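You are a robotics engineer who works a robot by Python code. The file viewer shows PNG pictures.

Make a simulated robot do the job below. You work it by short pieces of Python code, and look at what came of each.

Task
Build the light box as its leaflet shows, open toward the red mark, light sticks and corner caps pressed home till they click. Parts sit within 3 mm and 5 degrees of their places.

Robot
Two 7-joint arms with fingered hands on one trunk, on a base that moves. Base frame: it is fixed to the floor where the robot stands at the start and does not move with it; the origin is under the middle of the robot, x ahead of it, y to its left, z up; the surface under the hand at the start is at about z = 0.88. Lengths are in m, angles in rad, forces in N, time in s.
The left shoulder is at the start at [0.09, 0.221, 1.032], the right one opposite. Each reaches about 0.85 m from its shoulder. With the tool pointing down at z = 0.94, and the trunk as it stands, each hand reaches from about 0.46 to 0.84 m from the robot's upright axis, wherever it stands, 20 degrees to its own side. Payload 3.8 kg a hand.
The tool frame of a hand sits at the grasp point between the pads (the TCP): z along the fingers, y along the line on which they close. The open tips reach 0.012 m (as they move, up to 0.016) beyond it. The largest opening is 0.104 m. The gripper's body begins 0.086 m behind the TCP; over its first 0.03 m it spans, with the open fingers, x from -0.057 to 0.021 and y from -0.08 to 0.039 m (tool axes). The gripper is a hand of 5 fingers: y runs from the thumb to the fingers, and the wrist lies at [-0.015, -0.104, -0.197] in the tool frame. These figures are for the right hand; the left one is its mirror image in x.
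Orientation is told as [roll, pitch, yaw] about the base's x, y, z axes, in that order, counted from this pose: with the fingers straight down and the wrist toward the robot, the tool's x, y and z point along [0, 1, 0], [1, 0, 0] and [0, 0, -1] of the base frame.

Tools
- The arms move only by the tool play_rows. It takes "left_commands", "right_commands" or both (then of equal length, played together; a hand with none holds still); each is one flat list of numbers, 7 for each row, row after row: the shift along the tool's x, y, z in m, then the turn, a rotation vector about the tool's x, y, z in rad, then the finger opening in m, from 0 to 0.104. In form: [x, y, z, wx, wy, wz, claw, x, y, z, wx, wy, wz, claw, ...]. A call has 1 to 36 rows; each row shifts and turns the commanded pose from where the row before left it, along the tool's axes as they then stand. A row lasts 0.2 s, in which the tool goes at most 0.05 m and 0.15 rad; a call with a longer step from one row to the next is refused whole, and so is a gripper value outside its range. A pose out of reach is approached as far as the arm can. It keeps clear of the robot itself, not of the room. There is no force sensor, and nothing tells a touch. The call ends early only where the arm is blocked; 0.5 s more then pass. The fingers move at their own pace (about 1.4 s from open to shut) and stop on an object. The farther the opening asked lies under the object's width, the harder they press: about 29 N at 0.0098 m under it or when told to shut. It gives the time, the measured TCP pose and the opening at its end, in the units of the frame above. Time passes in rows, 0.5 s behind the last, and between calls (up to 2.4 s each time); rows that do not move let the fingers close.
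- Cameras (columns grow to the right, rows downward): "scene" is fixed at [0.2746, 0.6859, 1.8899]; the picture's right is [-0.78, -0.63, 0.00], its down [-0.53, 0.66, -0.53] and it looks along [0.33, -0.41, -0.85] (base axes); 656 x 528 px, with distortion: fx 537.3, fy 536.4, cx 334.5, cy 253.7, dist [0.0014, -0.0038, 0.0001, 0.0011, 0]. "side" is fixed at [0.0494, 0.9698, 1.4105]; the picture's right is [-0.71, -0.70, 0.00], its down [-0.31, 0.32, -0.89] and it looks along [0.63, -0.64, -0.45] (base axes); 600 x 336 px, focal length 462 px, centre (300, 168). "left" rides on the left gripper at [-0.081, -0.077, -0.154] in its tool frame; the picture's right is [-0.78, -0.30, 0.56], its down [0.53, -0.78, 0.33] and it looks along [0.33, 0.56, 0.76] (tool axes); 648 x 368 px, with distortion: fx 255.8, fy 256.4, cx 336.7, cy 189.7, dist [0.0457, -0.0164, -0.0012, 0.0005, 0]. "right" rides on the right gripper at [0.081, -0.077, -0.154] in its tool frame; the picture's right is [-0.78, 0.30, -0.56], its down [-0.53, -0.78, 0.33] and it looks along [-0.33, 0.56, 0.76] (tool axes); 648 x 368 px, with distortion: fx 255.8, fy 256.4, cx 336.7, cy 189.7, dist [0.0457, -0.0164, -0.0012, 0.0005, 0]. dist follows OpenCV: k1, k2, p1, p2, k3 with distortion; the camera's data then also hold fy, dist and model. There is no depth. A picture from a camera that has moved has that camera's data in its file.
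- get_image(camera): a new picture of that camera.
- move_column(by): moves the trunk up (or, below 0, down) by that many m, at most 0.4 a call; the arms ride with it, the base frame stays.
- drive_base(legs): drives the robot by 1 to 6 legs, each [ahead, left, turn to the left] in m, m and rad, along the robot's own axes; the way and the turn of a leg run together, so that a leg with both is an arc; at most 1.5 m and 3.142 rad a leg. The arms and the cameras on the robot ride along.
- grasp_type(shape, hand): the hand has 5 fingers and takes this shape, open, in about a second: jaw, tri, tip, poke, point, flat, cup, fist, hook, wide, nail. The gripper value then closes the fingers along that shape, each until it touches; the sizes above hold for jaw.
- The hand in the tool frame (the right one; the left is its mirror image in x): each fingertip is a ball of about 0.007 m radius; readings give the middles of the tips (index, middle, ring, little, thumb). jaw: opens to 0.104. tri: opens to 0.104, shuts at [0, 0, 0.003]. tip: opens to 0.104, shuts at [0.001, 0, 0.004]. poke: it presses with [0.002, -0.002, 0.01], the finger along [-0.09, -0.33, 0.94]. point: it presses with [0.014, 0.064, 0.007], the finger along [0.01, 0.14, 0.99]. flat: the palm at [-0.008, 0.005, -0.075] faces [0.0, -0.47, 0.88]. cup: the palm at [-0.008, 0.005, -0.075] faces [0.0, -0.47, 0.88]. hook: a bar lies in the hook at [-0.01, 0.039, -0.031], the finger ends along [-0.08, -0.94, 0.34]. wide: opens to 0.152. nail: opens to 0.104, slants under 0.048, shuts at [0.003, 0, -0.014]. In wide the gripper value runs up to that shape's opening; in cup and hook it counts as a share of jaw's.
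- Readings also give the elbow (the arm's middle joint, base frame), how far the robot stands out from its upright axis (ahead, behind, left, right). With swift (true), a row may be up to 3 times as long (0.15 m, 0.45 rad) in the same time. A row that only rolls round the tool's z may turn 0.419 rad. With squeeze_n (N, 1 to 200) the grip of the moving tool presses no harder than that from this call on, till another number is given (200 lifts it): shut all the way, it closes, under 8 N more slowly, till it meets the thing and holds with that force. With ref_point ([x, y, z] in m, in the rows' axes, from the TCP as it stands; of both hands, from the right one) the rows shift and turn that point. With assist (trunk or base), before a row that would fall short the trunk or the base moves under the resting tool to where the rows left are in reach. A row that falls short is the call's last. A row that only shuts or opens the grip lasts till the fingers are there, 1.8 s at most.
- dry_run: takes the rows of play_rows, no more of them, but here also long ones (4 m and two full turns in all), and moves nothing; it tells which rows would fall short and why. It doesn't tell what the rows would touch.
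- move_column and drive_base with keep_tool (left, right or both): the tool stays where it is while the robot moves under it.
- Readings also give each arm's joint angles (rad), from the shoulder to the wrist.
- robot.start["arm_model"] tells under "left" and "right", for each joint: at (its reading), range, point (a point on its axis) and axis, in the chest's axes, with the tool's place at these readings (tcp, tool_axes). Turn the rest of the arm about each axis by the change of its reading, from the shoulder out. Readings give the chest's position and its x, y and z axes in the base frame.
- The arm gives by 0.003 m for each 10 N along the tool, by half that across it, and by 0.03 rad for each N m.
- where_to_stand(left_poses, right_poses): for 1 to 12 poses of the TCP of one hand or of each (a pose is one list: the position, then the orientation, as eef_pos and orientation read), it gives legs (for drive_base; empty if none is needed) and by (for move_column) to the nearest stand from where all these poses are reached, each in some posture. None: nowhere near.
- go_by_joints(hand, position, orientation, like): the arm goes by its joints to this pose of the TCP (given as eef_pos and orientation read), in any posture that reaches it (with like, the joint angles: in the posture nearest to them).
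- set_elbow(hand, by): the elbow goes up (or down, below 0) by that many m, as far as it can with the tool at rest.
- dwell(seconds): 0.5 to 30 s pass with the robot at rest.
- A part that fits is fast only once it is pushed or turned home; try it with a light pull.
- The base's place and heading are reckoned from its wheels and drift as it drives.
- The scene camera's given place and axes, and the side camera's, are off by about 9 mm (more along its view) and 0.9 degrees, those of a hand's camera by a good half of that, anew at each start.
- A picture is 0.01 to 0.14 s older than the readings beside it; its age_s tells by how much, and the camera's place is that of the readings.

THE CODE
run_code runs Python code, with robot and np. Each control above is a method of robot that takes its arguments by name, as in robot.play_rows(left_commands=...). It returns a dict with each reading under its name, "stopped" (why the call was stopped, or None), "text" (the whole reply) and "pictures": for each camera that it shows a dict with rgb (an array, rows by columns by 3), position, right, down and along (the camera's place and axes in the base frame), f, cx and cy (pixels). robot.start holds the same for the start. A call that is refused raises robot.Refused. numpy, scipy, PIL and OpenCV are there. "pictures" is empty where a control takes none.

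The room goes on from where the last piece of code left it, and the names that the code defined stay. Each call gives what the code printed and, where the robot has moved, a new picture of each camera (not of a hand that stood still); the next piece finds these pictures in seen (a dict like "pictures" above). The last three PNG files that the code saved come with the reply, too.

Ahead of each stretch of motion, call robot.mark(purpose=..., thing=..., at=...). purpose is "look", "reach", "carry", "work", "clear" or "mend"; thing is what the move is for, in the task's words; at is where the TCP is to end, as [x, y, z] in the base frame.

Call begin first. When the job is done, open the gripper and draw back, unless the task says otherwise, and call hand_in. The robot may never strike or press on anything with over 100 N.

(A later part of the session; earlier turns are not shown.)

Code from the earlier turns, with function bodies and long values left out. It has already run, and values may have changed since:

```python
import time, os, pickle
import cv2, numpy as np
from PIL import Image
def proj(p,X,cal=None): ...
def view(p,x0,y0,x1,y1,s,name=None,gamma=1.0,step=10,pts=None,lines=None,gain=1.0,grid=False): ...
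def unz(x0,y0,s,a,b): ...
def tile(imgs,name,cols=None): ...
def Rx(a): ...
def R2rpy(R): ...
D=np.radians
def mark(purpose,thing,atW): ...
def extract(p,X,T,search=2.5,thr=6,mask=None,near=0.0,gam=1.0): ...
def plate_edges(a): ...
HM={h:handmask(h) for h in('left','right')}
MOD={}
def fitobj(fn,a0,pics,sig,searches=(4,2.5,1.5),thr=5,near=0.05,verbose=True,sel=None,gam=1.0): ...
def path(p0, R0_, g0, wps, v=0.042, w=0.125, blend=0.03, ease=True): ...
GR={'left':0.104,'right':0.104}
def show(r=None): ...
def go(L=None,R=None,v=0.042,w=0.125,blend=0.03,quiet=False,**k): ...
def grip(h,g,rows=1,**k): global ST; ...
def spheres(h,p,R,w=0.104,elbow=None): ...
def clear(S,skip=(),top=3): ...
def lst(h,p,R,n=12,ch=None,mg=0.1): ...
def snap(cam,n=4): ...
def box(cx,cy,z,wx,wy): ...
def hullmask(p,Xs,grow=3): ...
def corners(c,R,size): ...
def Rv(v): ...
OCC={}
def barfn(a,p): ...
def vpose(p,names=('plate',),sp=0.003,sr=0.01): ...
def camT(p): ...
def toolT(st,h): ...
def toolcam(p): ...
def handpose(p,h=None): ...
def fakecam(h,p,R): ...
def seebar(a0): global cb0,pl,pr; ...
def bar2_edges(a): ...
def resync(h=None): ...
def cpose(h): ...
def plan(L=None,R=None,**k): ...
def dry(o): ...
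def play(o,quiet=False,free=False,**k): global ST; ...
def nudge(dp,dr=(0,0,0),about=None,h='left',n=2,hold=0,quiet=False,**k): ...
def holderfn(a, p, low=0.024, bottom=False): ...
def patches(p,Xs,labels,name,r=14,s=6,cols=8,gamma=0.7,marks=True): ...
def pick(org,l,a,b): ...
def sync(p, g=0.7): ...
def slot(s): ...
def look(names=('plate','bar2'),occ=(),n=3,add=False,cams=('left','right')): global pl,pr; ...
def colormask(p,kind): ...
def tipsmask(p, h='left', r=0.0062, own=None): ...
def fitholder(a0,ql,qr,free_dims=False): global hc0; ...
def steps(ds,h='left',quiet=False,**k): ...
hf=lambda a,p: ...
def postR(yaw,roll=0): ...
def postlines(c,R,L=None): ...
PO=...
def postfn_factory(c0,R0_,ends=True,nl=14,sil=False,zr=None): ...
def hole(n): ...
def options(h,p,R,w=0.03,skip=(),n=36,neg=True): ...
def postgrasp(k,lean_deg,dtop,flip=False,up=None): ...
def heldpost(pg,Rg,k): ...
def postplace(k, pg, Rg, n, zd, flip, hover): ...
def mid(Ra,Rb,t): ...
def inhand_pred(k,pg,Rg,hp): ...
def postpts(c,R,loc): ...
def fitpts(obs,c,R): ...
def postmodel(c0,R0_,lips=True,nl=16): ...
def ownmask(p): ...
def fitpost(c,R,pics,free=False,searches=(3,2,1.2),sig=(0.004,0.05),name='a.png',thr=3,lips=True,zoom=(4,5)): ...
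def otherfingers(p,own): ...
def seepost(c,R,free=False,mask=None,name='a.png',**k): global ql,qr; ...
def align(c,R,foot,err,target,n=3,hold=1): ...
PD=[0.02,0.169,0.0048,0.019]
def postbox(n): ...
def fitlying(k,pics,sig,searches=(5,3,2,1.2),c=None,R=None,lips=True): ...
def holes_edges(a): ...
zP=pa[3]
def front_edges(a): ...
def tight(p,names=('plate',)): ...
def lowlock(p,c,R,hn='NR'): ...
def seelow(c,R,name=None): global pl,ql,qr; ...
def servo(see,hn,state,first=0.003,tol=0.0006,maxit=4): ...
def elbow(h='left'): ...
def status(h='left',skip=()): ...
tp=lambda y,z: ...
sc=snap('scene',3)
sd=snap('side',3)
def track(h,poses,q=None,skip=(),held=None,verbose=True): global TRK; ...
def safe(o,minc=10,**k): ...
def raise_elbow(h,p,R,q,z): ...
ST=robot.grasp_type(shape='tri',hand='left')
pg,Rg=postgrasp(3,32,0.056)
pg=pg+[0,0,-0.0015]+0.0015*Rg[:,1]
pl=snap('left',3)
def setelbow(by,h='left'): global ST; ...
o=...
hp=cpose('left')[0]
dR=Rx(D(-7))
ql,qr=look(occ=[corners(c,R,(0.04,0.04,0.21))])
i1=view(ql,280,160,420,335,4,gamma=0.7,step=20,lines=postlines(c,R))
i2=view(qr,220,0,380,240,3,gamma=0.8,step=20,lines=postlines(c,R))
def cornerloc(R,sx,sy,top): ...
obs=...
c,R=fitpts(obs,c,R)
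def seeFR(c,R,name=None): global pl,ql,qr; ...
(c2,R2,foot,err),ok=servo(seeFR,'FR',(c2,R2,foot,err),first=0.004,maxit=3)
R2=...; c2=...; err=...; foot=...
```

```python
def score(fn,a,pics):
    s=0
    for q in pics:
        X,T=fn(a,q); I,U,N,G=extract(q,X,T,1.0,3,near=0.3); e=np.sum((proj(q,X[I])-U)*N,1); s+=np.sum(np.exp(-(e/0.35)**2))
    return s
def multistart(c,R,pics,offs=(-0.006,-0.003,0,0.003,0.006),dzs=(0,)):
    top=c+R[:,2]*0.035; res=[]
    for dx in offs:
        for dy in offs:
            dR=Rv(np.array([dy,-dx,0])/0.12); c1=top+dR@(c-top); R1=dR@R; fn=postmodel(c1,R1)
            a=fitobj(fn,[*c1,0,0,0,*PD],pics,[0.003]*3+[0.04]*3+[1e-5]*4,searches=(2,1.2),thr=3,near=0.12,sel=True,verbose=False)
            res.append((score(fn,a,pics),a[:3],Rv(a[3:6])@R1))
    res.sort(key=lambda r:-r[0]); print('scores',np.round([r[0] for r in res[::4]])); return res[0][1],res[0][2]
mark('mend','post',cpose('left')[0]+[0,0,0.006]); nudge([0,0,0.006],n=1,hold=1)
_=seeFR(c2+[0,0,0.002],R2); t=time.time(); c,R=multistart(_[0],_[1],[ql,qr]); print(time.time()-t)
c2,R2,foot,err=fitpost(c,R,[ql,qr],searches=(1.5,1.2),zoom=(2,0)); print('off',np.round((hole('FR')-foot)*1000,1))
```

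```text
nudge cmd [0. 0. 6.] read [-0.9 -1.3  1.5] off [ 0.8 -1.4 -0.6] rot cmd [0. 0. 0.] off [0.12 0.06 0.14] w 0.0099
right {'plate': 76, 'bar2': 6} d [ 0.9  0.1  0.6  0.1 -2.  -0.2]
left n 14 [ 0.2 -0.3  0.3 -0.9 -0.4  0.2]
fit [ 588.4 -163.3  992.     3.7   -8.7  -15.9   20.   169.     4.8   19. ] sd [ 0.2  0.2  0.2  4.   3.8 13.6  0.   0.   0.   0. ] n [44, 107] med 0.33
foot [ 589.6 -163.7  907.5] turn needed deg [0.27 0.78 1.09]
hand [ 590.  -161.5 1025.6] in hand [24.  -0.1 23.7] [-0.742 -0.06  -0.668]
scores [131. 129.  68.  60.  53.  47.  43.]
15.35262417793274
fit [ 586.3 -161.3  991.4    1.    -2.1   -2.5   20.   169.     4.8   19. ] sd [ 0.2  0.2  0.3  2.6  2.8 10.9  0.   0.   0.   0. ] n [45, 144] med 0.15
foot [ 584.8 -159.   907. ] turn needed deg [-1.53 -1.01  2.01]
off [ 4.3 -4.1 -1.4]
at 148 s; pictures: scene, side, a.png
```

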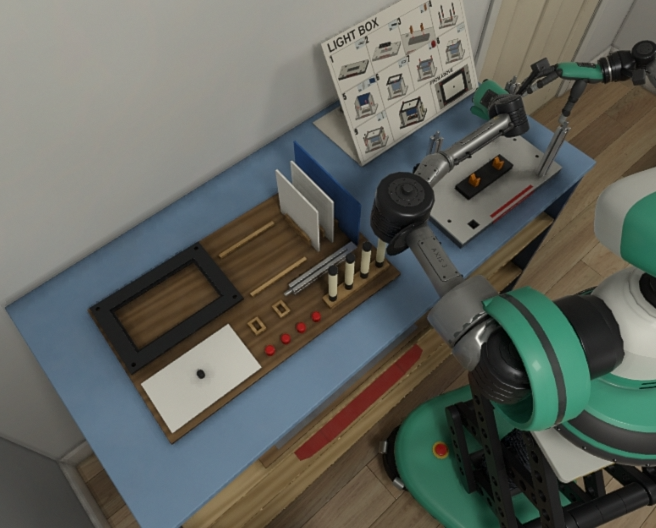

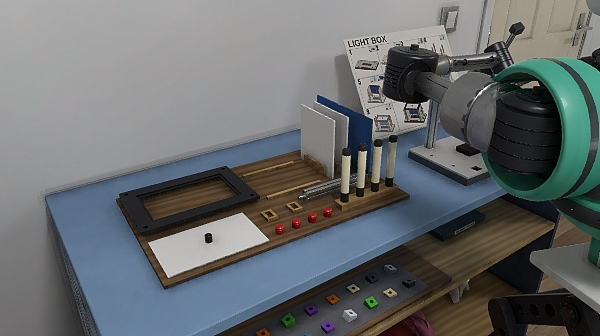

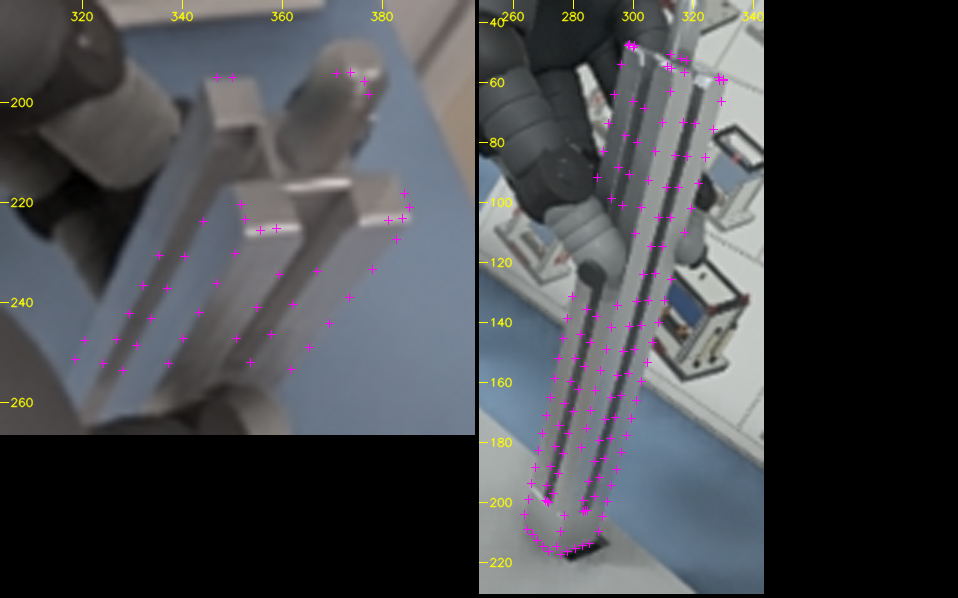

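```python
_fitpost=fitpost
def fitpost(c,R,pics,minscore=0.55,**k):
    out=_fitpost(c,R,pics,**k); fn=postmodel(out[0],out[1]); a=np.array([*out[0],0,0,0,*PD])
    n=sum(len(extract(q,*fn(a,q),3.0,3)[0]) for q in pics); s=score(fn,a,pics); print('quality %.2f'%(s/n))
    if s/n<minscore:
        c,R=multistart(c,R,pics); k['searches']=(1.5,1.2); out=_fitpost(c,R,pics,**k)
    return out
mark('carry','post',cpose('left')[0]+[0,0,-0.02])
(c2,R2,foot,err),ok=servo(seeFR,'FR',(c2,R2,foot,err*0.8),first=0.002,maxit=3); status(); print(ST['left_fingertips'])
view(qr,255,180,305,230,9,'a.png',gamma=0.8,lines=[box(*hole('FR'),0.0208,0.0208)])
```

```text
off [ 4.3 -4.1 -1.4]
nudge cmd [ 2.7 -1.5  0.7] read [ 2.1 -1.1  1.3] off [ 0.2 -1.   0.1] rot cmd [-1.22 -0.81  1.61] off [ 0.08  0.04 -0.16] w 0.0099
right {'plate': 77, 'bar2': 6} d [ 0.7  0.2  0.7  0.  -1.8 -0.3]
left n 14 [-0.2 -0.2 -0.  -0.3  0.4 -0.1]
fit [ 589.6 -163.5  992.    -7.3   -6.4  -10.4   20.   169.     4.8   19. ] sd [ 0.1  0.1  0.2  2.4  2.2 10.8  0.   0.   0.   0. ] n [43, 145] med 0.13
foot [ 589.9 -163.7  907.5] turn needed deg [0.11 0.17 1.  ]
quality 0.70
hand [ 592.3 -162.7 1027.2] in hand [26.4 -1.6 23.3] [-0.76  -0.036 -0.648]
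off [-0.7  0.6 -1.9]
nudge cmd [-0.4  0.4 -0.7] read [ 0.3 -0.3 -2. ] off [ 0.9 -1.7 -1.2] rot cmd [0.11 0.17 1.  ] off [-0.02 -0.24 -0.07] w 0.0099
right {'plate': 77, 'bar2': 6} d [ 0.8  0.1  0.7  0.  -1.8 -0.3]
left n 14 [-0.5  0.  -0.   0.   0.9 -0.3]
fit [ 589.4 -163.2  990.7   -2.8   -1.9    0.5   20.   169.     4.8   19. ] sd [0.2 0.2 0.2 2.4 2.6 9.4 0.  0.  0.  0. ] n [43, 144] med 0.12
foot [ 589.6 -163.5  906.2] turn needed deg [ 0.16  0.11 -0.03]
quality 0.70
hand [ 592.3 -162.4 1026. ] in hand [26.7 -1.8 23.4] [-0.76  -0.035 -0.649]
off [-0.5  0.3 -0.6]
elbow [0.447 0.313 1.168] q [ 1.7   0.23 -1.65  1.45  0.68 -0.94  2.33] clear [(71, 'st4', 37), (72, 'st3', 37), (80, 'pFL', 2), (81, 'st2', 37)]
[[-0.0087, 0.0095, 0.0051], [0.0087, 0.0127, 0.0037], [0.0253, -0.0046, -0.0654], [0.0374, -0.0047, -0.0698], [0.0015, -0.0191, 0.0038]]
at 150 s; pictures: scene, side, a.png
```

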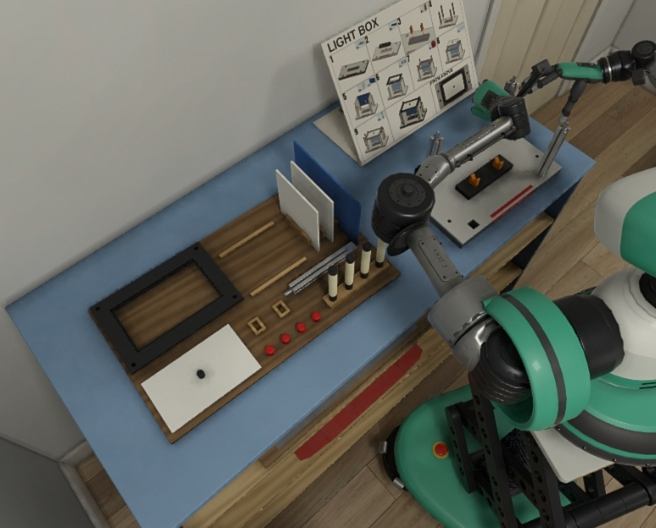

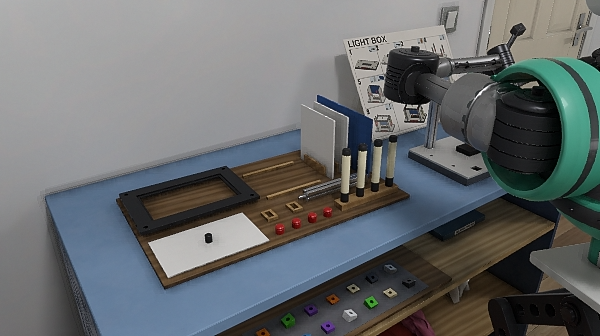

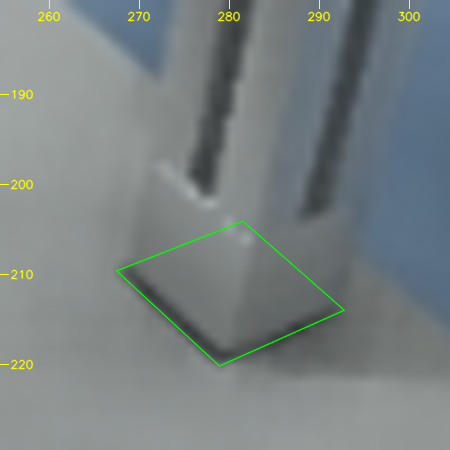

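```python
d=hole('FR')-foot; steps([(d[0],d[1],0.0002),(0,0,-0.001),(0,0,-0.0015),(0,0,-0.0015),(0,0,-0.001)])
c2,R2,foot,err=seeFR(c2+[d[0],d[1],-0.004],R2); print('off',np.round((hole('FR')-foot)*1000,1))
if foot[2]<zP-0.002:
    steps([(0,0,-0.003),(0,0,-0.004),(0,0,-0.004),(0,0,-0.004),(0,0,-0.0015)]); status()
    c2,R2,foot,err=seeFR(c2+[0,0,-0.0155],R2); print('off',np.round((hole('FR')-foot)*1000,1))
view(qr,255,180,305,230,7,'a.png',gamma=0.8)
```

```text
steps read [-2.   0.6 -3. ] off [-0.6 -1.4  0.6] [-0.02 -0.3  -0.13] w 0.0099
right {'plate': 76, 'bar2': 6} d [ 0.7  0.2  0.6  0.2 -1.8 -0.5]
left n 14 [-0.5 -0.4  0.2 -0.9  0.7 -0.5]
fit [ 588.6 -162.6  986.5   -1.2   -7.9   -3.4   20.   169.     4.8   19. ] sd [ 0.2  0.2  0.2  2.7  2.8 10.7  0.   0.   0.   0. ] n [42, 137] med 0.12
foot [ 589.4 -162.9  902. ] turn needed deg [0.23 0.56 0.16]
quality 0.67
hand [ 591.  -161.6 1022. ] in hand [26.6 -1.3 23.6] [-0.759 -0.042 -0.65 ]
off [-0.3 -0.2  3.6]
steps read [  1.7   0.9 -14.9] off [ 1.1 -0.5  2.2] [-0.14 -0.19 -0.12] w 0.0099
elbow [0.445 0.315 1.156] q [ 1.66  0.23 -1.66  1.45  0.63 -0.92  2.35] clear [(61, 'st3', 37), (61, 'st4', 37), (70, 'st2', 37), (72, 'plate', 20)]
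right {'plate': 74, 'bar2': 6} d [ 0.8  0.1  0.5  0.1 -2.1 -0.2]
left n 14 [ 0.4 -0.8  0.6 -1.8 -0.7  0.1]
fit [ 588.7 -162.6  971.1   -3.9    5.3   -4.1   20.   169.     4.8   19. ] sd [ 0.2  0.2  0.3  3.4  3.6 11.6  0.   0.   0.   0. ] n [41, 128] med 0.14
foot [ 589.  -163.2  886.6] turn needed deg [0.46 0.26 0.4 ]
quality 0.64
hand [ 591.6 -161.6 1005.3] in hand [25.7 -2.  22.7] [-0.757 -0.033 -0.652]
off [ 0.1  0.1 19. ]
at 153 s; pictures: scene, left, side, a.png
```

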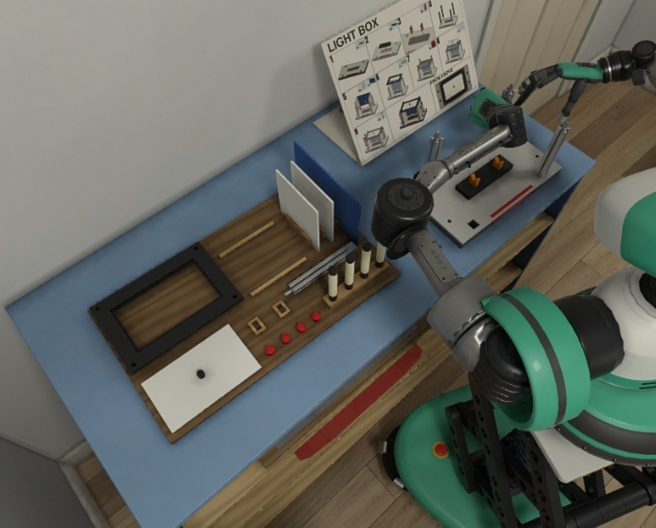

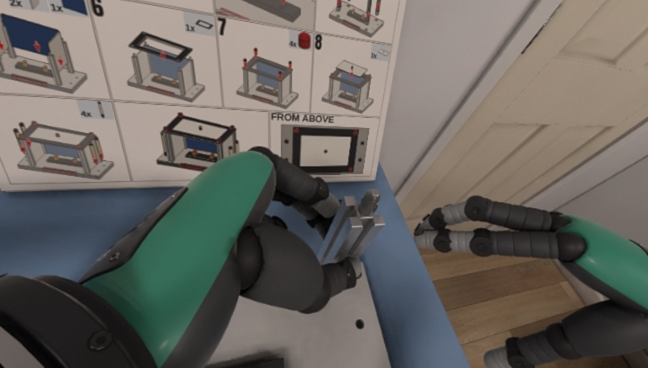

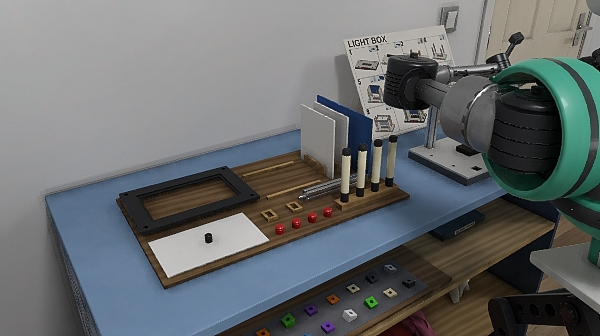

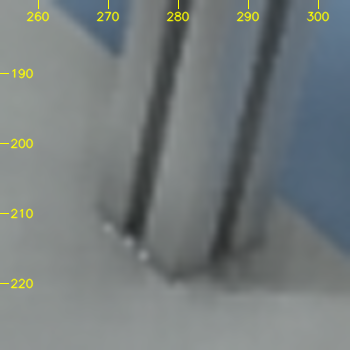

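```python
import inspect, glob, os
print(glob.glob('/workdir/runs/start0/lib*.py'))
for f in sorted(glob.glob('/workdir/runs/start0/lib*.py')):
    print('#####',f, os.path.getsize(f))
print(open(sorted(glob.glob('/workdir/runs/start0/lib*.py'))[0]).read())
```

```text
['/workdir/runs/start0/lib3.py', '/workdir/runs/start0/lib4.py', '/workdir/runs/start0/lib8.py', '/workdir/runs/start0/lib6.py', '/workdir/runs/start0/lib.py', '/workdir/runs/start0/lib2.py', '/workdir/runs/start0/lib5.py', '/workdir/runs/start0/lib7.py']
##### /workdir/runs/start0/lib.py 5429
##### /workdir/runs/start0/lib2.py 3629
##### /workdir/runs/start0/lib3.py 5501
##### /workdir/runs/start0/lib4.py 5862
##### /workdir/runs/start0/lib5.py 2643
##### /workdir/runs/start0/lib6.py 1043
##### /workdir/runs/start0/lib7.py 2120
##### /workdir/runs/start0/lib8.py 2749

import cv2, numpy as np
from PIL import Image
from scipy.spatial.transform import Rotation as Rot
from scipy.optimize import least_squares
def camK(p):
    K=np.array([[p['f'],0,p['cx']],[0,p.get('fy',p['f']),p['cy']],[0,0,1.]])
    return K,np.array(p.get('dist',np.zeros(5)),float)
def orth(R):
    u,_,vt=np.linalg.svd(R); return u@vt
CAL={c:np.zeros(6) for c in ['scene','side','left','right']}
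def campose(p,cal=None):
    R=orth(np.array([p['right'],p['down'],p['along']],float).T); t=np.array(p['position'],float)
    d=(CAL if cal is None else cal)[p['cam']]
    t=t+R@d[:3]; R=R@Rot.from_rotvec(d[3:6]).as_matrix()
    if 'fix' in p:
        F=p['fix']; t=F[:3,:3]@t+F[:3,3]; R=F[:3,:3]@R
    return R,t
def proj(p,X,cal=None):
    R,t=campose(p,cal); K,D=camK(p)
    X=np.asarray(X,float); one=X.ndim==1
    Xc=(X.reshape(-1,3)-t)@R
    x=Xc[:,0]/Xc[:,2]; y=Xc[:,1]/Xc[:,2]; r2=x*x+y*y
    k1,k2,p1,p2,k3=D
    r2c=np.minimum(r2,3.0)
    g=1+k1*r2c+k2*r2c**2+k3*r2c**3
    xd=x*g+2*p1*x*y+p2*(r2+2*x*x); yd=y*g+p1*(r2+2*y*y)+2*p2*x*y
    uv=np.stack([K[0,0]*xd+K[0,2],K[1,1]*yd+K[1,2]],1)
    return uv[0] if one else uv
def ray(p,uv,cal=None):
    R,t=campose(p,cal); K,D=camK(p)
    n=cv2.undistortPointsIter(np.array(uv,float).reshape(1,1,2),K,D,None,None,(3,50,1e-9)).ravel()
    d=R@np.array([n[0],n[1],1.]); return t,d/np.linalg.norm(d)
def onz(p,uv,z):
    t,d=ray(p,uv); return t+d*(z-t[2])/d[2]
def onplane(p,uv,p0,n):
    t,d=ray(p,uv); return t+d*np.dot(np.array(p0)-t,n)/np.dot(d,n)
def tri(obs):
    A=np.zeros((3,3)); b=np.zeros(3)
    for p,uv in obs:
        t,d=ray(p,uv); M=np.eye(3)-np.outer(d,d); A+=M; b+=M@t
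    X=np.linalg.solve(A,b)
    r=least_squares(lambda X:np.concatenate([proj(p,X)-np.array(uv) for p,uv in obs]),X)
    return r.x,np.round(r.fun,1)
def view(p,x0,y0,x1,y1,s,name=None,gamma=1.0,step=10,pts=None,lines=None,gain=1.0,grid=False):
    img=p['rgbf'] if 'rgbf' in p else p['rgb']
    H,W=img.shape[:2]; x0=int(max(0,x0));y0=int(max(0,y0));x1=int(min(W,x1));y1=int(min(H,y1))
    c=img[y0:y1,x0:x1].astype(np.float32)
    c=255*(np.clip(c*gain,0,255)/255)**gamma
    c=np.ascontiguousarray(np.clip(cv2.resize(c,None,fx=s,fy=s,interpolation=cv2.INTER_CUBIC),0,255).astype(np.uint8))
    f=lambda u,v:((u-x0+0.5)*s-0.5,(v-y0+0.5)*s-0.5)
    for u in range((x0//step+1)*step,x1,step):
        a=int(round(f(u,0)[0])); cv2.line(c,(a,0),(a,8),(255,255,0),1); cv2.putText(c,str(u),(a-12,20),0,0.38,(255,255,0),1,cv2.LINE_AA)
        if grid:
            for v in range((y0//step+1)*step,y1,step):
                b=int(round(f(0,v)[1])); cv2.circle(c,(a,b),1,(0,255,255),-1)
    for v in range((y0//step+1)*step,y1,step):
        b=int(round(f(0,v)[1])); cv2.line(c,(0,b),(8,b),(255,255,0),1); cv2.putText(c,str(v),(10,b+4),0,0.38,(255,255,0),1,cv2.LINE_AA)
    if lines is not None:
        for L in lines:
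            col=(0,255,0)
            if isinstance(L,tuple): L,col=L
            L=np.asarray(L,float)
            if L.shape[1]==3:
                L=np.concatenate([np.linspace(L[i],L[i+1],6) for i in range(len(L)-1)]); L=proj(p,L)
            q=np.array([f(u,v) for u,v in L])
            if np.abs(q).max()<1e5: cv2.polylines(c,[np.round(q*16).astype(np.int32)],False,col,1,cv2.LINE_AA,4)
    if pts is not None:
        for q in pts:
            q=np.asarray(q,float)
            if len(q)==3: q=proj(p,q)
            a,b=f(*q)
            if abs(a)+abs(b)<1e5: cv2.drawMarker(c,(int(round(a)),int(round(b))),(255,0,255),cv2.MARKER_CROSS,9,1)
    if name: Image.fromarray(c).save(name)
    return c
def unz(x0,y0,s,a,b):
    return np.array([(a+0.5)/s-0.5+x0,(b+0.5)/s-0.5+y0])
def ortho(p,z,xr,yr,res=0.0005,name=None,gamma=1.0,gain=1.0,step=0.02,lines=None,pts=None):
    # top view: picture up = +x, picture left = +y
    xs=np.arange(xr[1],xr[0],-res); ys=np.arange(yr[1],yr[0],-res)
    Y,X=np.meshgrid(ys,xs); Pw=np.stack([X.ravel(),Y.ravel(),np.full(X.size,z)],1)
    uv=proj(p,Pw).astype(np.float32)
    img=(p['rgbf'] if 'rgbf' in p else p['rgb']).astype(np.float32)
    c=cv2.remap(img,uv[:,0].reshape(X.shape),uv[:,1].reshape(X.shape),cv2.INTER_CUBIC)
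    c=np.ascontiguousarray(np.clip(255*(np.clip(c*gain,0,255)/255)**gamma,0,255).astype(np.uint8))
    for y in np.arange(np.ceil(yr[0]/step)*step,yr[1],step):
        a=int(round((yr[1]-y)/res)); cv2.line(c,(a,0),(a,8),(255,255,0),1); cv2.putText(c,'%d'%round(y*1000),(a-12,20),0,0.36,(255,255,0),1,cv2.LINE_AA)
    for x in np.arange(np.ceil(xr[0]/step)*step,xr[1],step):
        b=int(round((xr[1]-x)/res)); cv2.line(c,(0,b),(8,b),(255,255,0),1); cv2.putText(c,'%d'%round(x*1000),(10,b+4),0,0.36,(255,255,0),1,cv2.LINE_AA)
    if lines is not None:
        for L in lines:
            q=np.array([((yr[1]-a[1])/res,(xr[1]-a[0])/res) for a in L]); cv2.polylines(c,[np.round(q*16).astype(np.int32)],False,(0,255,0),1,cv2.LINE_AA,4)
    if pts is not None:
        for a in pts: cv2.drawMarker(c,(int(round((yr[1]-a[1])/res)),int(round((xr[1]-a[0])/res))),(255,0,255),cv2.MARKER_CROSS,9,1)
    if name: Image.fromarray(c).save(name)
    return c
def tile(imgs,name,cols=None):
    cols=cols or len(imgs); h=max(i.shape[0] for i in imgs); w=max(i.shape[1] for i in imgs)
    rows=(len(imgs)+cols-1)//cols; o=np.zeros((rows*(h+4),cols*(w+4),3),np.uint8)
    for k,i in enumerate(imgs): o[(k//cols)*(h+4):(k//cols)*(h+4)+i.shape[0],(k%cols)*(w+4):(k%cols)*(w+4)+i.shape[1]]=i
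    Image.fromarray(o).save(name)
at 153 s; pictures: none, as the robot has not moved
```

```python
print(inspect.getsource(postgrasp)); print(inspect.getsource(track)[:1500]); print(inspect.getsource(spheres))
sc=snap('scene',3); sd=snap('side',3)
Image.fromarray(np.clip(sc['rgbf'],0,255).astype(np.uint8)).resize((1312,1056),Image.BICUBIC).save('a.png')
view(sd,0,0,600,336,2,'b.png',step=50)
show(); print(PO[4])
```

```text
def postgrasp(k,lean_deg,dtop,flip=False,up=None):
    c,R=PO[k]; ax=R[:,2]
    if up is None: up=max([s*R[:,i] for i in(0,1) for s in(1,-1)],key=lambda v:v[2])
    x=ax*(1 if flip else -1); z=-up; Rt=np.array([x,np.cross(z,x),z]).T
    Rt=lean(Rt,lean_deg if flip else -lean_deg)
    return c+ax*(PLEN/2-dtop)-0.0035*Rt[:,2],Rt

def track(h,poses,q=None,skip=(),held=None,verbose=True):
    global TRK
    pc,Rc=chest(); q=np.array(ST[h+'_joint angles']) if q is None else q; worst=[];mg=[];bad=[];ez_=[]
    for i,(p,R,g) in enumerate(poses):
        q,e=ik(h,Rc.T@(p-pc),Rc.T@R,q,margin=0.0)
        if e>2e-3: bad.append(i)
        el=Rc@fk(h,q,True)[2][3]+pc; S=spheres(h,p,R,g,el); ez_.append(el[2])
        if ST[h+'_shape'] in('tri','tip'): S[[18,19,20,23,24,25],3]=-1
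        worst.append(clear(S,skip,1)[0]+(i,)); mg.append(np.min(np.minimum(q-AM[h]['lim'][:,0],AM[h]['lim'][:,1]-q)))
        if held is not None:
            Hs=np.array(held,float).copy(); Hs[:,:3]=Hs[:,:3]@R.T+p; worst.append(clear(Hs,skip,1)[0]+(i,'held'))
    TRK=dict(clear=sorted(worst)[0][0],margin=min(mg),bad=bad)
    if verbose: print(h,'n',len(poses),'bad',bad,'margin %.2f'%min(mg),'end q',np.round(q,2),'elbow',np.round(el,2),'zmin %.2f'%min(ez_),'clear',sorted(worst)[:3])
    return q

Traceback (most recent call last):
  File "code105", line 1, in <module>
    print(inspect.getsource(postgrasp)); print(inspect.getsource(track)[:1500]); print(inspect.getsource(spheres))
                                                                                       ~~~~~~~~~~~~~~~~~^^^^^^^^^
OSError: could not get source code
at 153 s; pictures: none, as the robot has not moved
```

```python
sc=snap('scene',3); sd=snap('side',3)
Image.fromarray(np.clip(sc['rgbf'],0,255).astype(np.uint8)).resize((1312,1056),Image.BICUBIC).save('a.png')
view(sd,0,0,600,336,2,'b.png',step=50)
show(); print(PO[4])
for ln in (15,20,25):
    pg,Rg=postgrasp(4,ln,0.056,flip=True); print(ln,np.round(pg*1000,1),np.round(np.degrees(R2rpy(Rg)),1)); lst('left',pg,Rg)
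    pp,Rp=postplace(4,pg,Rg,'NL',-90,True,0.012); print(np.round(pp*1000,1),np.round(Rp,2).tolist()); lst('left',pp,Rp)
```

```text
t 153.1 stopped None
 left p [ 592.9 -161.9 1006.2] rpy [-49.7   1.8   5.2] w 9.9 q [ 1.66  0.23 -1.66  1.45  0.63 -0.92  2.35]
 right p [ 546.8 -264.1  977. ] rpy [ 25.3 -24.   28.4] w 104.0 q [ 1.28  0.77 -0.94  0.85  2.24 -1.3  -0.95] 
 chest [0.086, 0.1649, 1.1703] base [0.0832, 0.1661, -0.565]
[array([0.565 , 0.391 , 0.8991]), array([[ 0.0297, -0.9996,  0.0042],
       [ 0.0035,  0.0043,  1.    ],
       [-0.9996, -0.0297,  0.0036]])]
15 [565.  420.6 902.6] [-14.8  -1.7  -0.2]
   [ 2.2  -0.28  2.23  2.24  2.23  1.17  1.39] el [0.39 0.24 1.29] mg 0.13
   [ 2.2  -0.28  2.23  2.24 -0.92 -1.17 -1.75] el [0.39 0.24 1.29] mg 0.13
   [ 0.28 -0.02  0.73  2.24  0.34 -1.77 -0.17] el [0.23 0.37 0.88] mg 0.24
   [-0.03  0.37  0.6   2.24  0.66 -1.55  0.22] el [0.18 0.5  0.9 ] mg 0.28
   [-0.36  0.78  0.6   2.24 -2.26  1.24 -2.6 ] el [0.17 0.6  0.98] mg 0.28
   [-0.36  0.78  0.6   2.24  0.88 -1.24  0.54] el [0.17 0.6  0.98] mg 0.28
   [ 2.19  1.99 -2.23  2.24 -2.13  0.88 -2.3 ] el [0.18 0.66 1.1 ] mg 0.28
   [ 2.19  1.99 -2.23  2.24  1.01 -0.88  0.84] el [0.18 0.66 1.1 ] mg 0.28
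   [-0.95  1.15  0.91  2.24 -2.13  0.88 -2.3 ] el [0.18 0.66 1.1 ] mg 0.20
   [-0.95  1.15  0.91  2.24  1.01 -0.88  0.84] el [0.18 0.66 1.1 ] mg 0.20
   [ 0.82  1.93 -1.12  2.24 -2.15  0.5  -1.93] el [0.22 0.66 1.23] mg 0.28
   [ 0.82  1.93 -1.12  2.24  0.99 -0.5   1.21] el [0.22 0.66 1.23] mg 0.28
   [ 0.07  2.27 -0.63  2.24  0.2  -0.2   2.34] el [0.27 0.59 1.34] mg 0.28
   [2.55 0.07 2.45 2.24 2.12 0.8  1.09] el [0.37 0.34 1.37] mg 0.11
   [ 2.55  0.07  2.45  2.24 -1.03 -0.8  -2.05] el [0.37 0.34 1.37] mg 0.11
[ 438.9   70.5 1032. ] [[-0.0, -1.0, -0.0], [-0.26, 0.0, -0.97], [0.97, -0.0, -0.26]]
   [ 0.5   0.14 -0.04  1.91 -1.41  1.87  0.84] el [0.3  0.37 0.91] mg 0.14
   [ 0.5   0.14 -0.04  1.91  1.73 -1.87 -2.31] el [0.3  0.37 0.91] mg 0.14
   [ 0.94  0.95 -0.87  1.91 -0.68  1.17  0.45] el [0.38 0.54 1.05] mg 0.61
   [ 0.94  0.95 -0.87  1.91  2.46 -1.17 -2.7 ] el [0.38 0.54 1.05] mg 0.31
   [ 1.76  1.05 -1.85  1.91 -0.15  1.01  0.03] el [0.4  0.54 1.17] mg 0.61
   [-0.8   2.37  0.55  1.91  0.43  1.07 -0.43] el [0.4  0.49 1.28] mg 0.19
   [-0.8   2.37  0.55  1.91 -2.72 -1.07  2.71] el [0.4  0.49 1.28] mg 0.15
20 [565.  420.9 902.5] [-19.8  -1.7  -0.2]
   [ 2.2  -0.19  2.23  2.21  2.19  1.23  1.4 ] el [0.4  0.26 1.29] mg 0.21
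   [ 2.2  -0.19  2.23  2.21 -0.95 -1.23 -1.75] el [0.4  0.26 1.29] mg 0.21
   [ 0.31 -0.04  0.8   2.21  0.41 -1.79 -0.18] el [0.23 0.36 0.88] mg 0.22
   [-0.02  0.33  0.65  2.21  0.73 -1.55  0.2 ] el [0.18 0.49 0.89] mg 0.31
   [-0.35  0.73  0.63  2.21 -2.18  1.21 -2.65] el [0.16 0.6  0.97] mg 0.31
   [-0.35  0.73  0.63  2.21  0.96 -1.21  0.49] el [0.16 0.6  0.97] mg 0.31
   [ 2.24  2.05 -2.26  2.21 -2.04  0.83 -2.39] el [0.17 0.66 1.09] mg 0.31
   [ 2.24  2.05 -2.26  2.21  1.11 -0.83  0.75] el [0.17 0.66 1.09] mg 0.31
   [-0.9   1.09  0.88  2.21 -2.04  0.83 -2.39] el [0.17 0.66 1.09] mg 0.25
   [-0.9   1.09  0.88  2.21  1.11 -0.83  0.75] el [0.17 0.66 1.09] mg 0.25
   [ 1.    1.93 -1.29  2.21 -2.02  0.43 -2.06] el [0.2  0.66 1.22] mg 0.31
   [ 1.    1.93 -1.29  2.21  1.12 -0.43  1.08] el [0.2  0.66 1.22] mg 0.31
   [ 0.13  2.22 -0.7   2.21 -0.07 -0.13  2.58] el [0.26 0.6  1.33] mg 0.31
   [2.55 0.15 2.43 2.21 2.04 0.85 1.13] el [0.37 0.37 1.37] mg 0.13
   [ 2.55  0.15  2.43  2.21 -1.1  -0.85 -2.01] el [0.37 0.37 1.37] mg 0.13
[ 438.9   70.4 1032.3] [[-0.0, -1.0, -0.0], [-0.34, 0.0, -0.94], [0.94, 0.0, -0.34]]
   [ 1.01  0.95 -0.91  1.91 -0.72  1.19  0.55] el [0.38 0.53 1.06] mg 0.61
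   [ 1.01  0.95 -0.91  1.91  2.42 -1.19 -2.59] el [0.38 0.53 1.06] mg 0.41
   [ 1.83  1.03 -1.88  1.91 -0.2   1.01  0.15] el [0.4  0.54 1.18] mg 0.61
   [-0.76  2.4   0.55  1.91  0.39  1.05 -0.32] el [0.4  0.49 1.29] mg 0.17
   [-0.76  2.4   0.55  1.91 -2.76 -1.05  2.82] el [0.4  0.49 1.29] mg 0.11
25 [565.  421.2 902.3] [-24.8  -1.7  -0.2]
   [ 2.2  -0.11  2.24  2.17  2.15  1.29  1.41] el [0.4  0.28 1.29] mg 0.29
   [ 2.2  -0.11  2.24  2.17 -0.99 -1.29 -1.73] el [0.4  0.28 1.29] mg 0.29
   [ 0.34 -0.05  0.86  2.17  0.48 -1.81 -0.18] el [0.24 0.36 0.88] mg 0.20
   [-0.    0.3   0.7   2.17  0.81 -1.54  0.17] el [0.18 0.48 0.89] mg 0.34
   [-0.35  0.68  0.66  2.17 -2.1   1.19 -2.7 ] el [0.15 0.59 0.96] mg 0.30
   [-0.35  0.68  0.66  2.17  1.04 -1.19  0.44] el [0.15 0.59 0.96] mg 0.34
   [ 2.29  2.1  -2.29  2.17 -1.93  0.8  -2.48] el [0.16 0.66 1.08] mg 0.28
   [ 2.29  2.1  -2.29  2.17  1.21 -0.8   0.66] el [0.16 0.66 1.08] mg 0.28
   [-0.86  1.04  0.85  2.17 -1.93  0.8  -2.48] el [0.16 0.66 1.08] mg 0.30
   [-0.86  1.04  0.85  2.17  1.21 -0.8   0.66] el [0.16 0.66 1.08] mg 0.30
   [ 1.16  1.93 -1.46  2.17 -1.86  0.38 -2.23] el [0.19 0.67 1.21] mg 0.34
   [ 1.16  1.93 -1.46  2.17  1.29 -0.38  0.91] el [0.19 0.67 1.21] mg 0.34
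   [ 0.19  2.17 -0.78  2.17  2.42  0.08  0.08] el [0.25 0.61 1.31] mg 0.34
   [2.55 0.22 2.42 2.17 1.97 0.9  1.18] el [0.38 0.39 1.36] mg 0.15
   [ 2.55  0.22  2.42  2.17 -1.17 -0.9  -1.97] el [0.38 0.39 1.36] mg 0.15
[ 438.9   70.3 1032.6] [[-0.0, -1.0, -0.0], [-0.42, 0.0, -0.91], [0.91, -0.0, -0.42]]
   [ 1.09  0.94 -0.96  1.9  -0.76  1.21  0.65] el [0.39 0.53 1.07] mg 0.61
   [ 1.09  0.94 -0.96  1.9   2.38 -1.21 -2.49] el [0.39 0.53 1.07] mg 0.48
   [ 1.88  1.01 -1.9   1.9  -0.24  1.01  0.26] el [0.4  0.54 1.19] mg 0.61
   [-0.72  2.42  0.55  1.9   0.34  1.03 -0.21] el [0.4  0.48 1.3 ] mg 0.14
at 153 s; pictures: a.png, b.png
```

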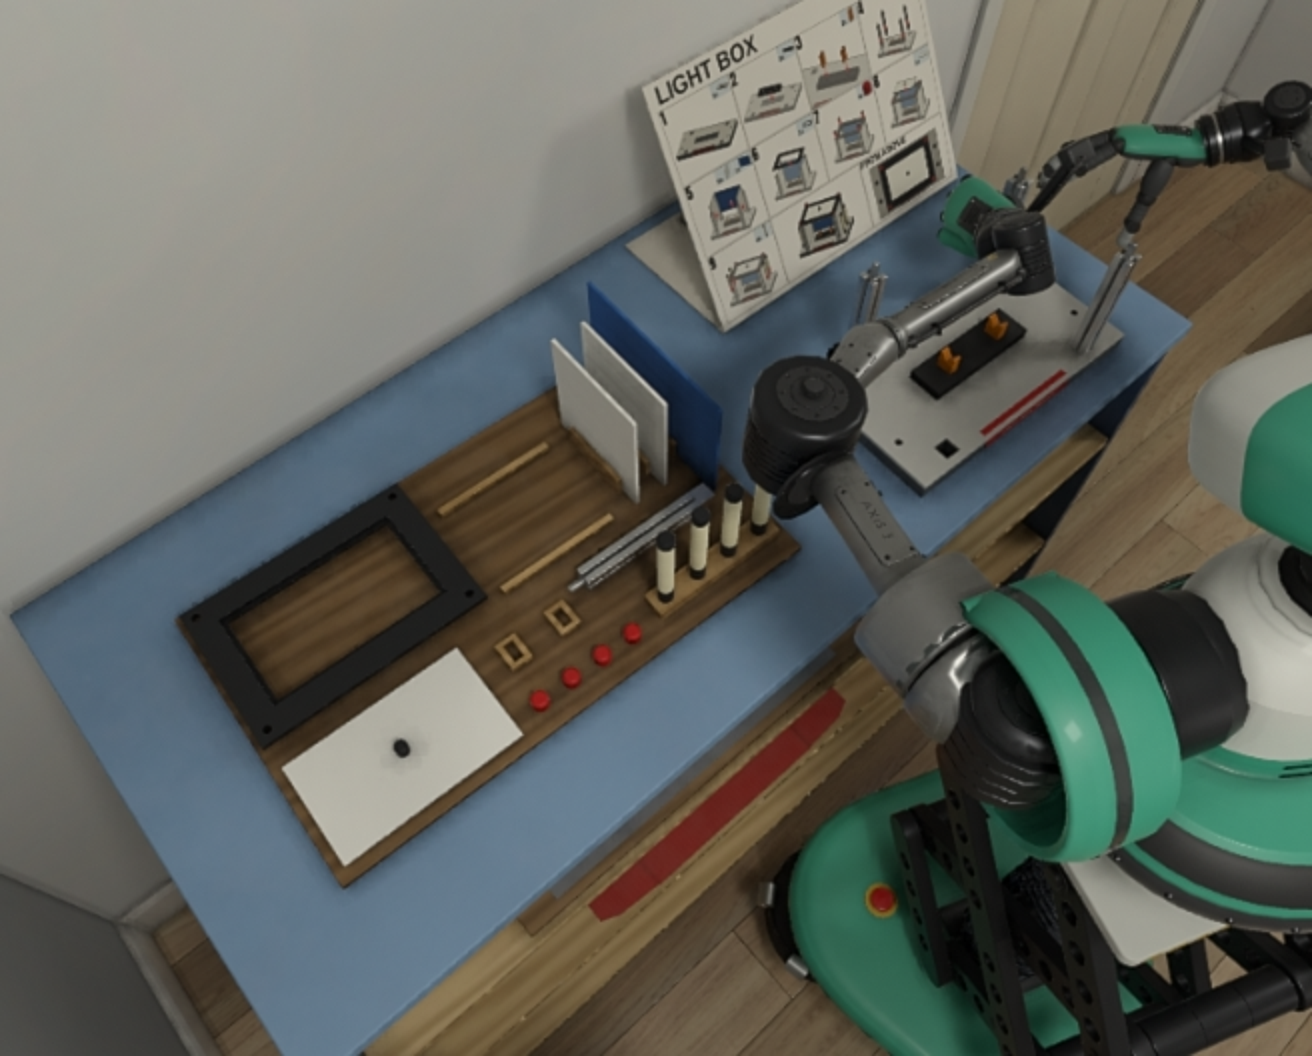

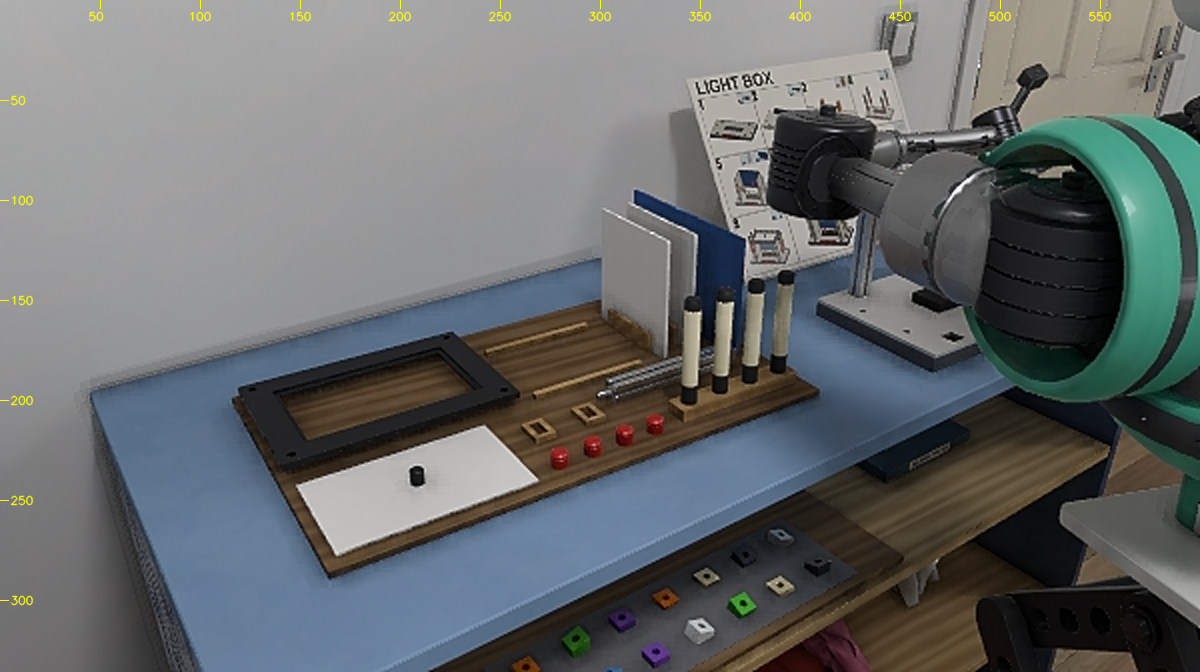

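```python
postbox('FR')
for ln in (20,25,30):
    pg,Rg=postgrasp(4,ln,0.056,flip=True)
    for w in (0.036,0.044):
        S=spheres('left',pg,Rg,w); S[[18,19,20,23,24,25],3]=-1
        print(ln,w,clear(S,('tray','table'),4), 'low', np.round(np.sort(S[S[:,3]>0,2])[:4],4))
p0,R0_=cpose('left'); print(p0,R0_[:,2])
pg,Rg=postgrasp(4,22,0.056,flip=True)
p1=p0-R0_[:,2]*0.045
wps=[(p1,R0_,0.042),((0.575,-0.09,1.125),R0_),((0.565,0.05,1.15),mid(R0_,Rg,0.3)),((0.56,0.40,1.13),Rg),(pg-Rg[:,2]*0.12,Rg,0.042),(pg-Rg[:,2]*0.05,Rg,0.042)]
GR['left']=0.042
o=plan(L=wps); safe(o,skip=('pFR',)); GR['left']=0.0
print(ST['left_fingertips'])
```

```text
20 0.036 [(4, 'st1', 27), (21, 'st2', 4), (37, 'w1', 10), (42, 'rack', 9)] low [0.8978 0.8989 0.9033 0.9186]
20 0.044 [(4, 'st1', 27), (21, 'st2', 4), (35, 'w1', 10), (40, 'rack', 10)] low [0.8979 0.8988 0.9034 0.9187]
25 0.036 [(9, 'st1', 27), (28, 'st2', 4), (37, 'w1', 10), (43, 'rack', 10)] low [0.8972 0.8989 0.9039 0.9172]
25 0.044 [(8, 'st1', 28), (28, 'st2', 4), (36, 'w1', 10), (40, 'rack', 10)] low [0.8973 0.8988 0.904  0.9173]
30 0.036 [(12, 'st1', 28), (36, 'st2', 4), (37, 'w1', 10), (43, 'rack', 10)] low [0.8965 0.8989 0.9046 0.9157]
30 0.044 [(10, 'st1', 28), (36, 'st2', 4), (36, 'w1', 10), (40, 'rack', 10)] low [0.8967 0.8987 0.9047 0.9158]
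[ 0.5918 -0.1613  1.004 ] [ 0.0477 -0.7601 -0.6481]
left n 22 bad [] margin 0.26 end q [ 1.88  2.02 -1.85  2.2   1.36 -0.78  0.69] elbow [0.16 0.67 1.14] zmin 1.14 clear [(18, 'st1', 29, 21), (23, 'st1', 29, 20), (29, 'st1', 30, 18)]
dry 22 rows: every row is in reach
[[-0.0087, 0.0095, 0.0051], [0.0087, 0.0127, 0.0037], [0.0253, -0.0046, -0.0654], [0.0374, -0.0047, -0.0698], [0.0015, -0.0191, 0.0038]]
at 153 s; pictures: scene, side
```

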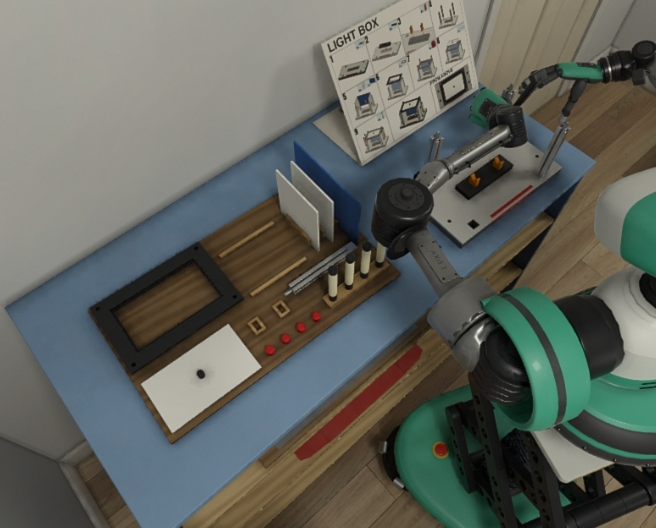

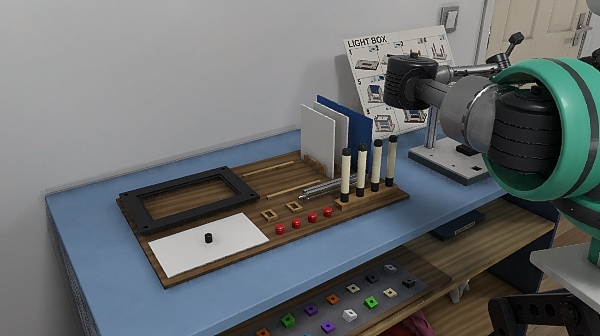

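```python
pg,Rg=postgrasp(4,25,0.054,flip=True)
wps=[(p1,R0_,0.042),((0.575,-0.09,1.125),R0_),((0.565,0.05,1.15),mid(R0_,Rg,0.3)),((0.562,0.40,1.13),Rg),(pg-Rg[:,2]*0.12,Rg,0.042),(pg-Rg[:,2]*0.05,Rg,0.042)]
o=path(p0,R0_,0.042,wps); q=track('left',o,skip=('pFR',))
q=track('left',path(o[-1][0],Rg,0.042,[(pg,Rg)]),q,skip=('tray','table'))
pp,Rp=postplace(4,pg,Rg,'NL',-90,True,0.012); H=heldpost(pg,Rg,4)
up=pg+[0,0.02,0.06]
for t in (0.0,0.3,0.5):
    w2=[(up,Rg,0.01),(pg+[-0.005,0.03,0.2],Rg),((0.52,0.35,1.22),mid(Rg,Rp,t)),((0.45,0.16,1.2),Rp),(pp+[0,0,0.07],Rp),(pp,Rp)]
    o2=path(pg,Rg,0.01,w2); track('left',o2,q,skip=('tray','table','plate'),held=H)
```

```text
left n 22 bad [] margin 0.26 end q [ 1.88  2.04 -1.86  2.18  1.44 -0.74  0.62] elbow [0.15 0.67 1.14] zmin 1.13 clear [(22, 'st1', 29, 21), (28, 'st1', 29, 20), (32, 'st1', 30, 18)]
left n 2 bad [] margin 0.34 end q [ 1.84  1.97 -1.99  2.17  1.27 -0.6   0.76] elbow [0.17 0.67 1.14] zmin 1.14 clear [(9, 'st1', 28, 1), (16, 'st1', 29, 0)]
left n 40 bad [27, 28, 29, 30, 31] margin 0.00 end q [ 1.3   1.   -1.2   1.91  2.52 -1.14 -2.59] elbow [0.4  0.54 1.11] zmin 1.11 clear [(12, 'blue', 0, 0, 'held'), (15, 'st4', 4, 39), (18, 'st1', 27, 0)]
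left n 36 bad [23, 24, 25, 26, 27, 28] margin 0.00 end q [ 1.51  1.03 -1.45  1.9   2.65 -1.08 -2.68] elbow [0.4  0.54 1.14] zmin 1.11 clear [(12, 'blue', 0, 0, 'held'), (15, 'st4', 4, 35), (18, 'st1', 27, 0)]
left n 36 bad [24, 25, 26, 27, 28] margin 0.00 end q [ 1.49  1.03 -1.44  1.9   2.64 -1.08 -2.68] elbow [0.4  0.54 1.14] zmin 1.09 clear [(12, 'blue', 0, 0, 'held'), (15, 'st4', 4, 35), (18, 'st1', 27, 0)]
at 153 s; pictures: none, as the robot has not moved
```

```python
mark('clear','corner post (far right)',p1)
grip('left',0.042)
go(L=[(p1,R0_,0.042,0.03)],quiet=True)
mark('reach','corner post',pg)
o=plan(L=wps[1:-1]+[(pg-Rg[:,2]*0.07,Rg,0.042)])
if safe(o): play(o,free=True)
status()
pl=snap('left',4); sc=snap('scene',3); sd=snap('side',3)
view(pl,0,0,648,368,2,'a.png',step=50,gamma=0.8,lines=postlines(*PO[4]))
```

```text
grip 0.0434 [[-0.0088, 0.0281, 0.0044], [0.0092, 0.0274, 0.0037], [0.0248, -0.0075, -0.0561], [0.0357, -0.0084, -0.0621], [0.0001, -0.0301, 0.0035]] None
left n 20 bad [] margin 0.26 end q [ 1.91  2.06 -1.82  2.17  1.5  -0.8   0.58] elbow [0.15 0.67 1.13] zmin 1.13 clear [(24, 'pFR', 10, 0), (28, 'st1', 29, 19), (34, 'st1', 30, 18)]
dry 20 rows: every row is in reach
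left miss mm [-3.  -0.6  0.8] deg [ 0.15 -0.08  0.04] w 42.9 q [ 1.89  2.08 -1.79  2.19  1.49 -0.8   0.59] t 160.1
elbow [0.144 0.666 1.135] q [ 1.89  2.08 -1.79  2.19  1.49 -0.8   0.59] clear [(26, 'st1', 30), (59, 'tray', 20), (60, 'st2', 30), (66, 'table', 20)]
at 160 s; pictures: scene, left, side, a.png
```

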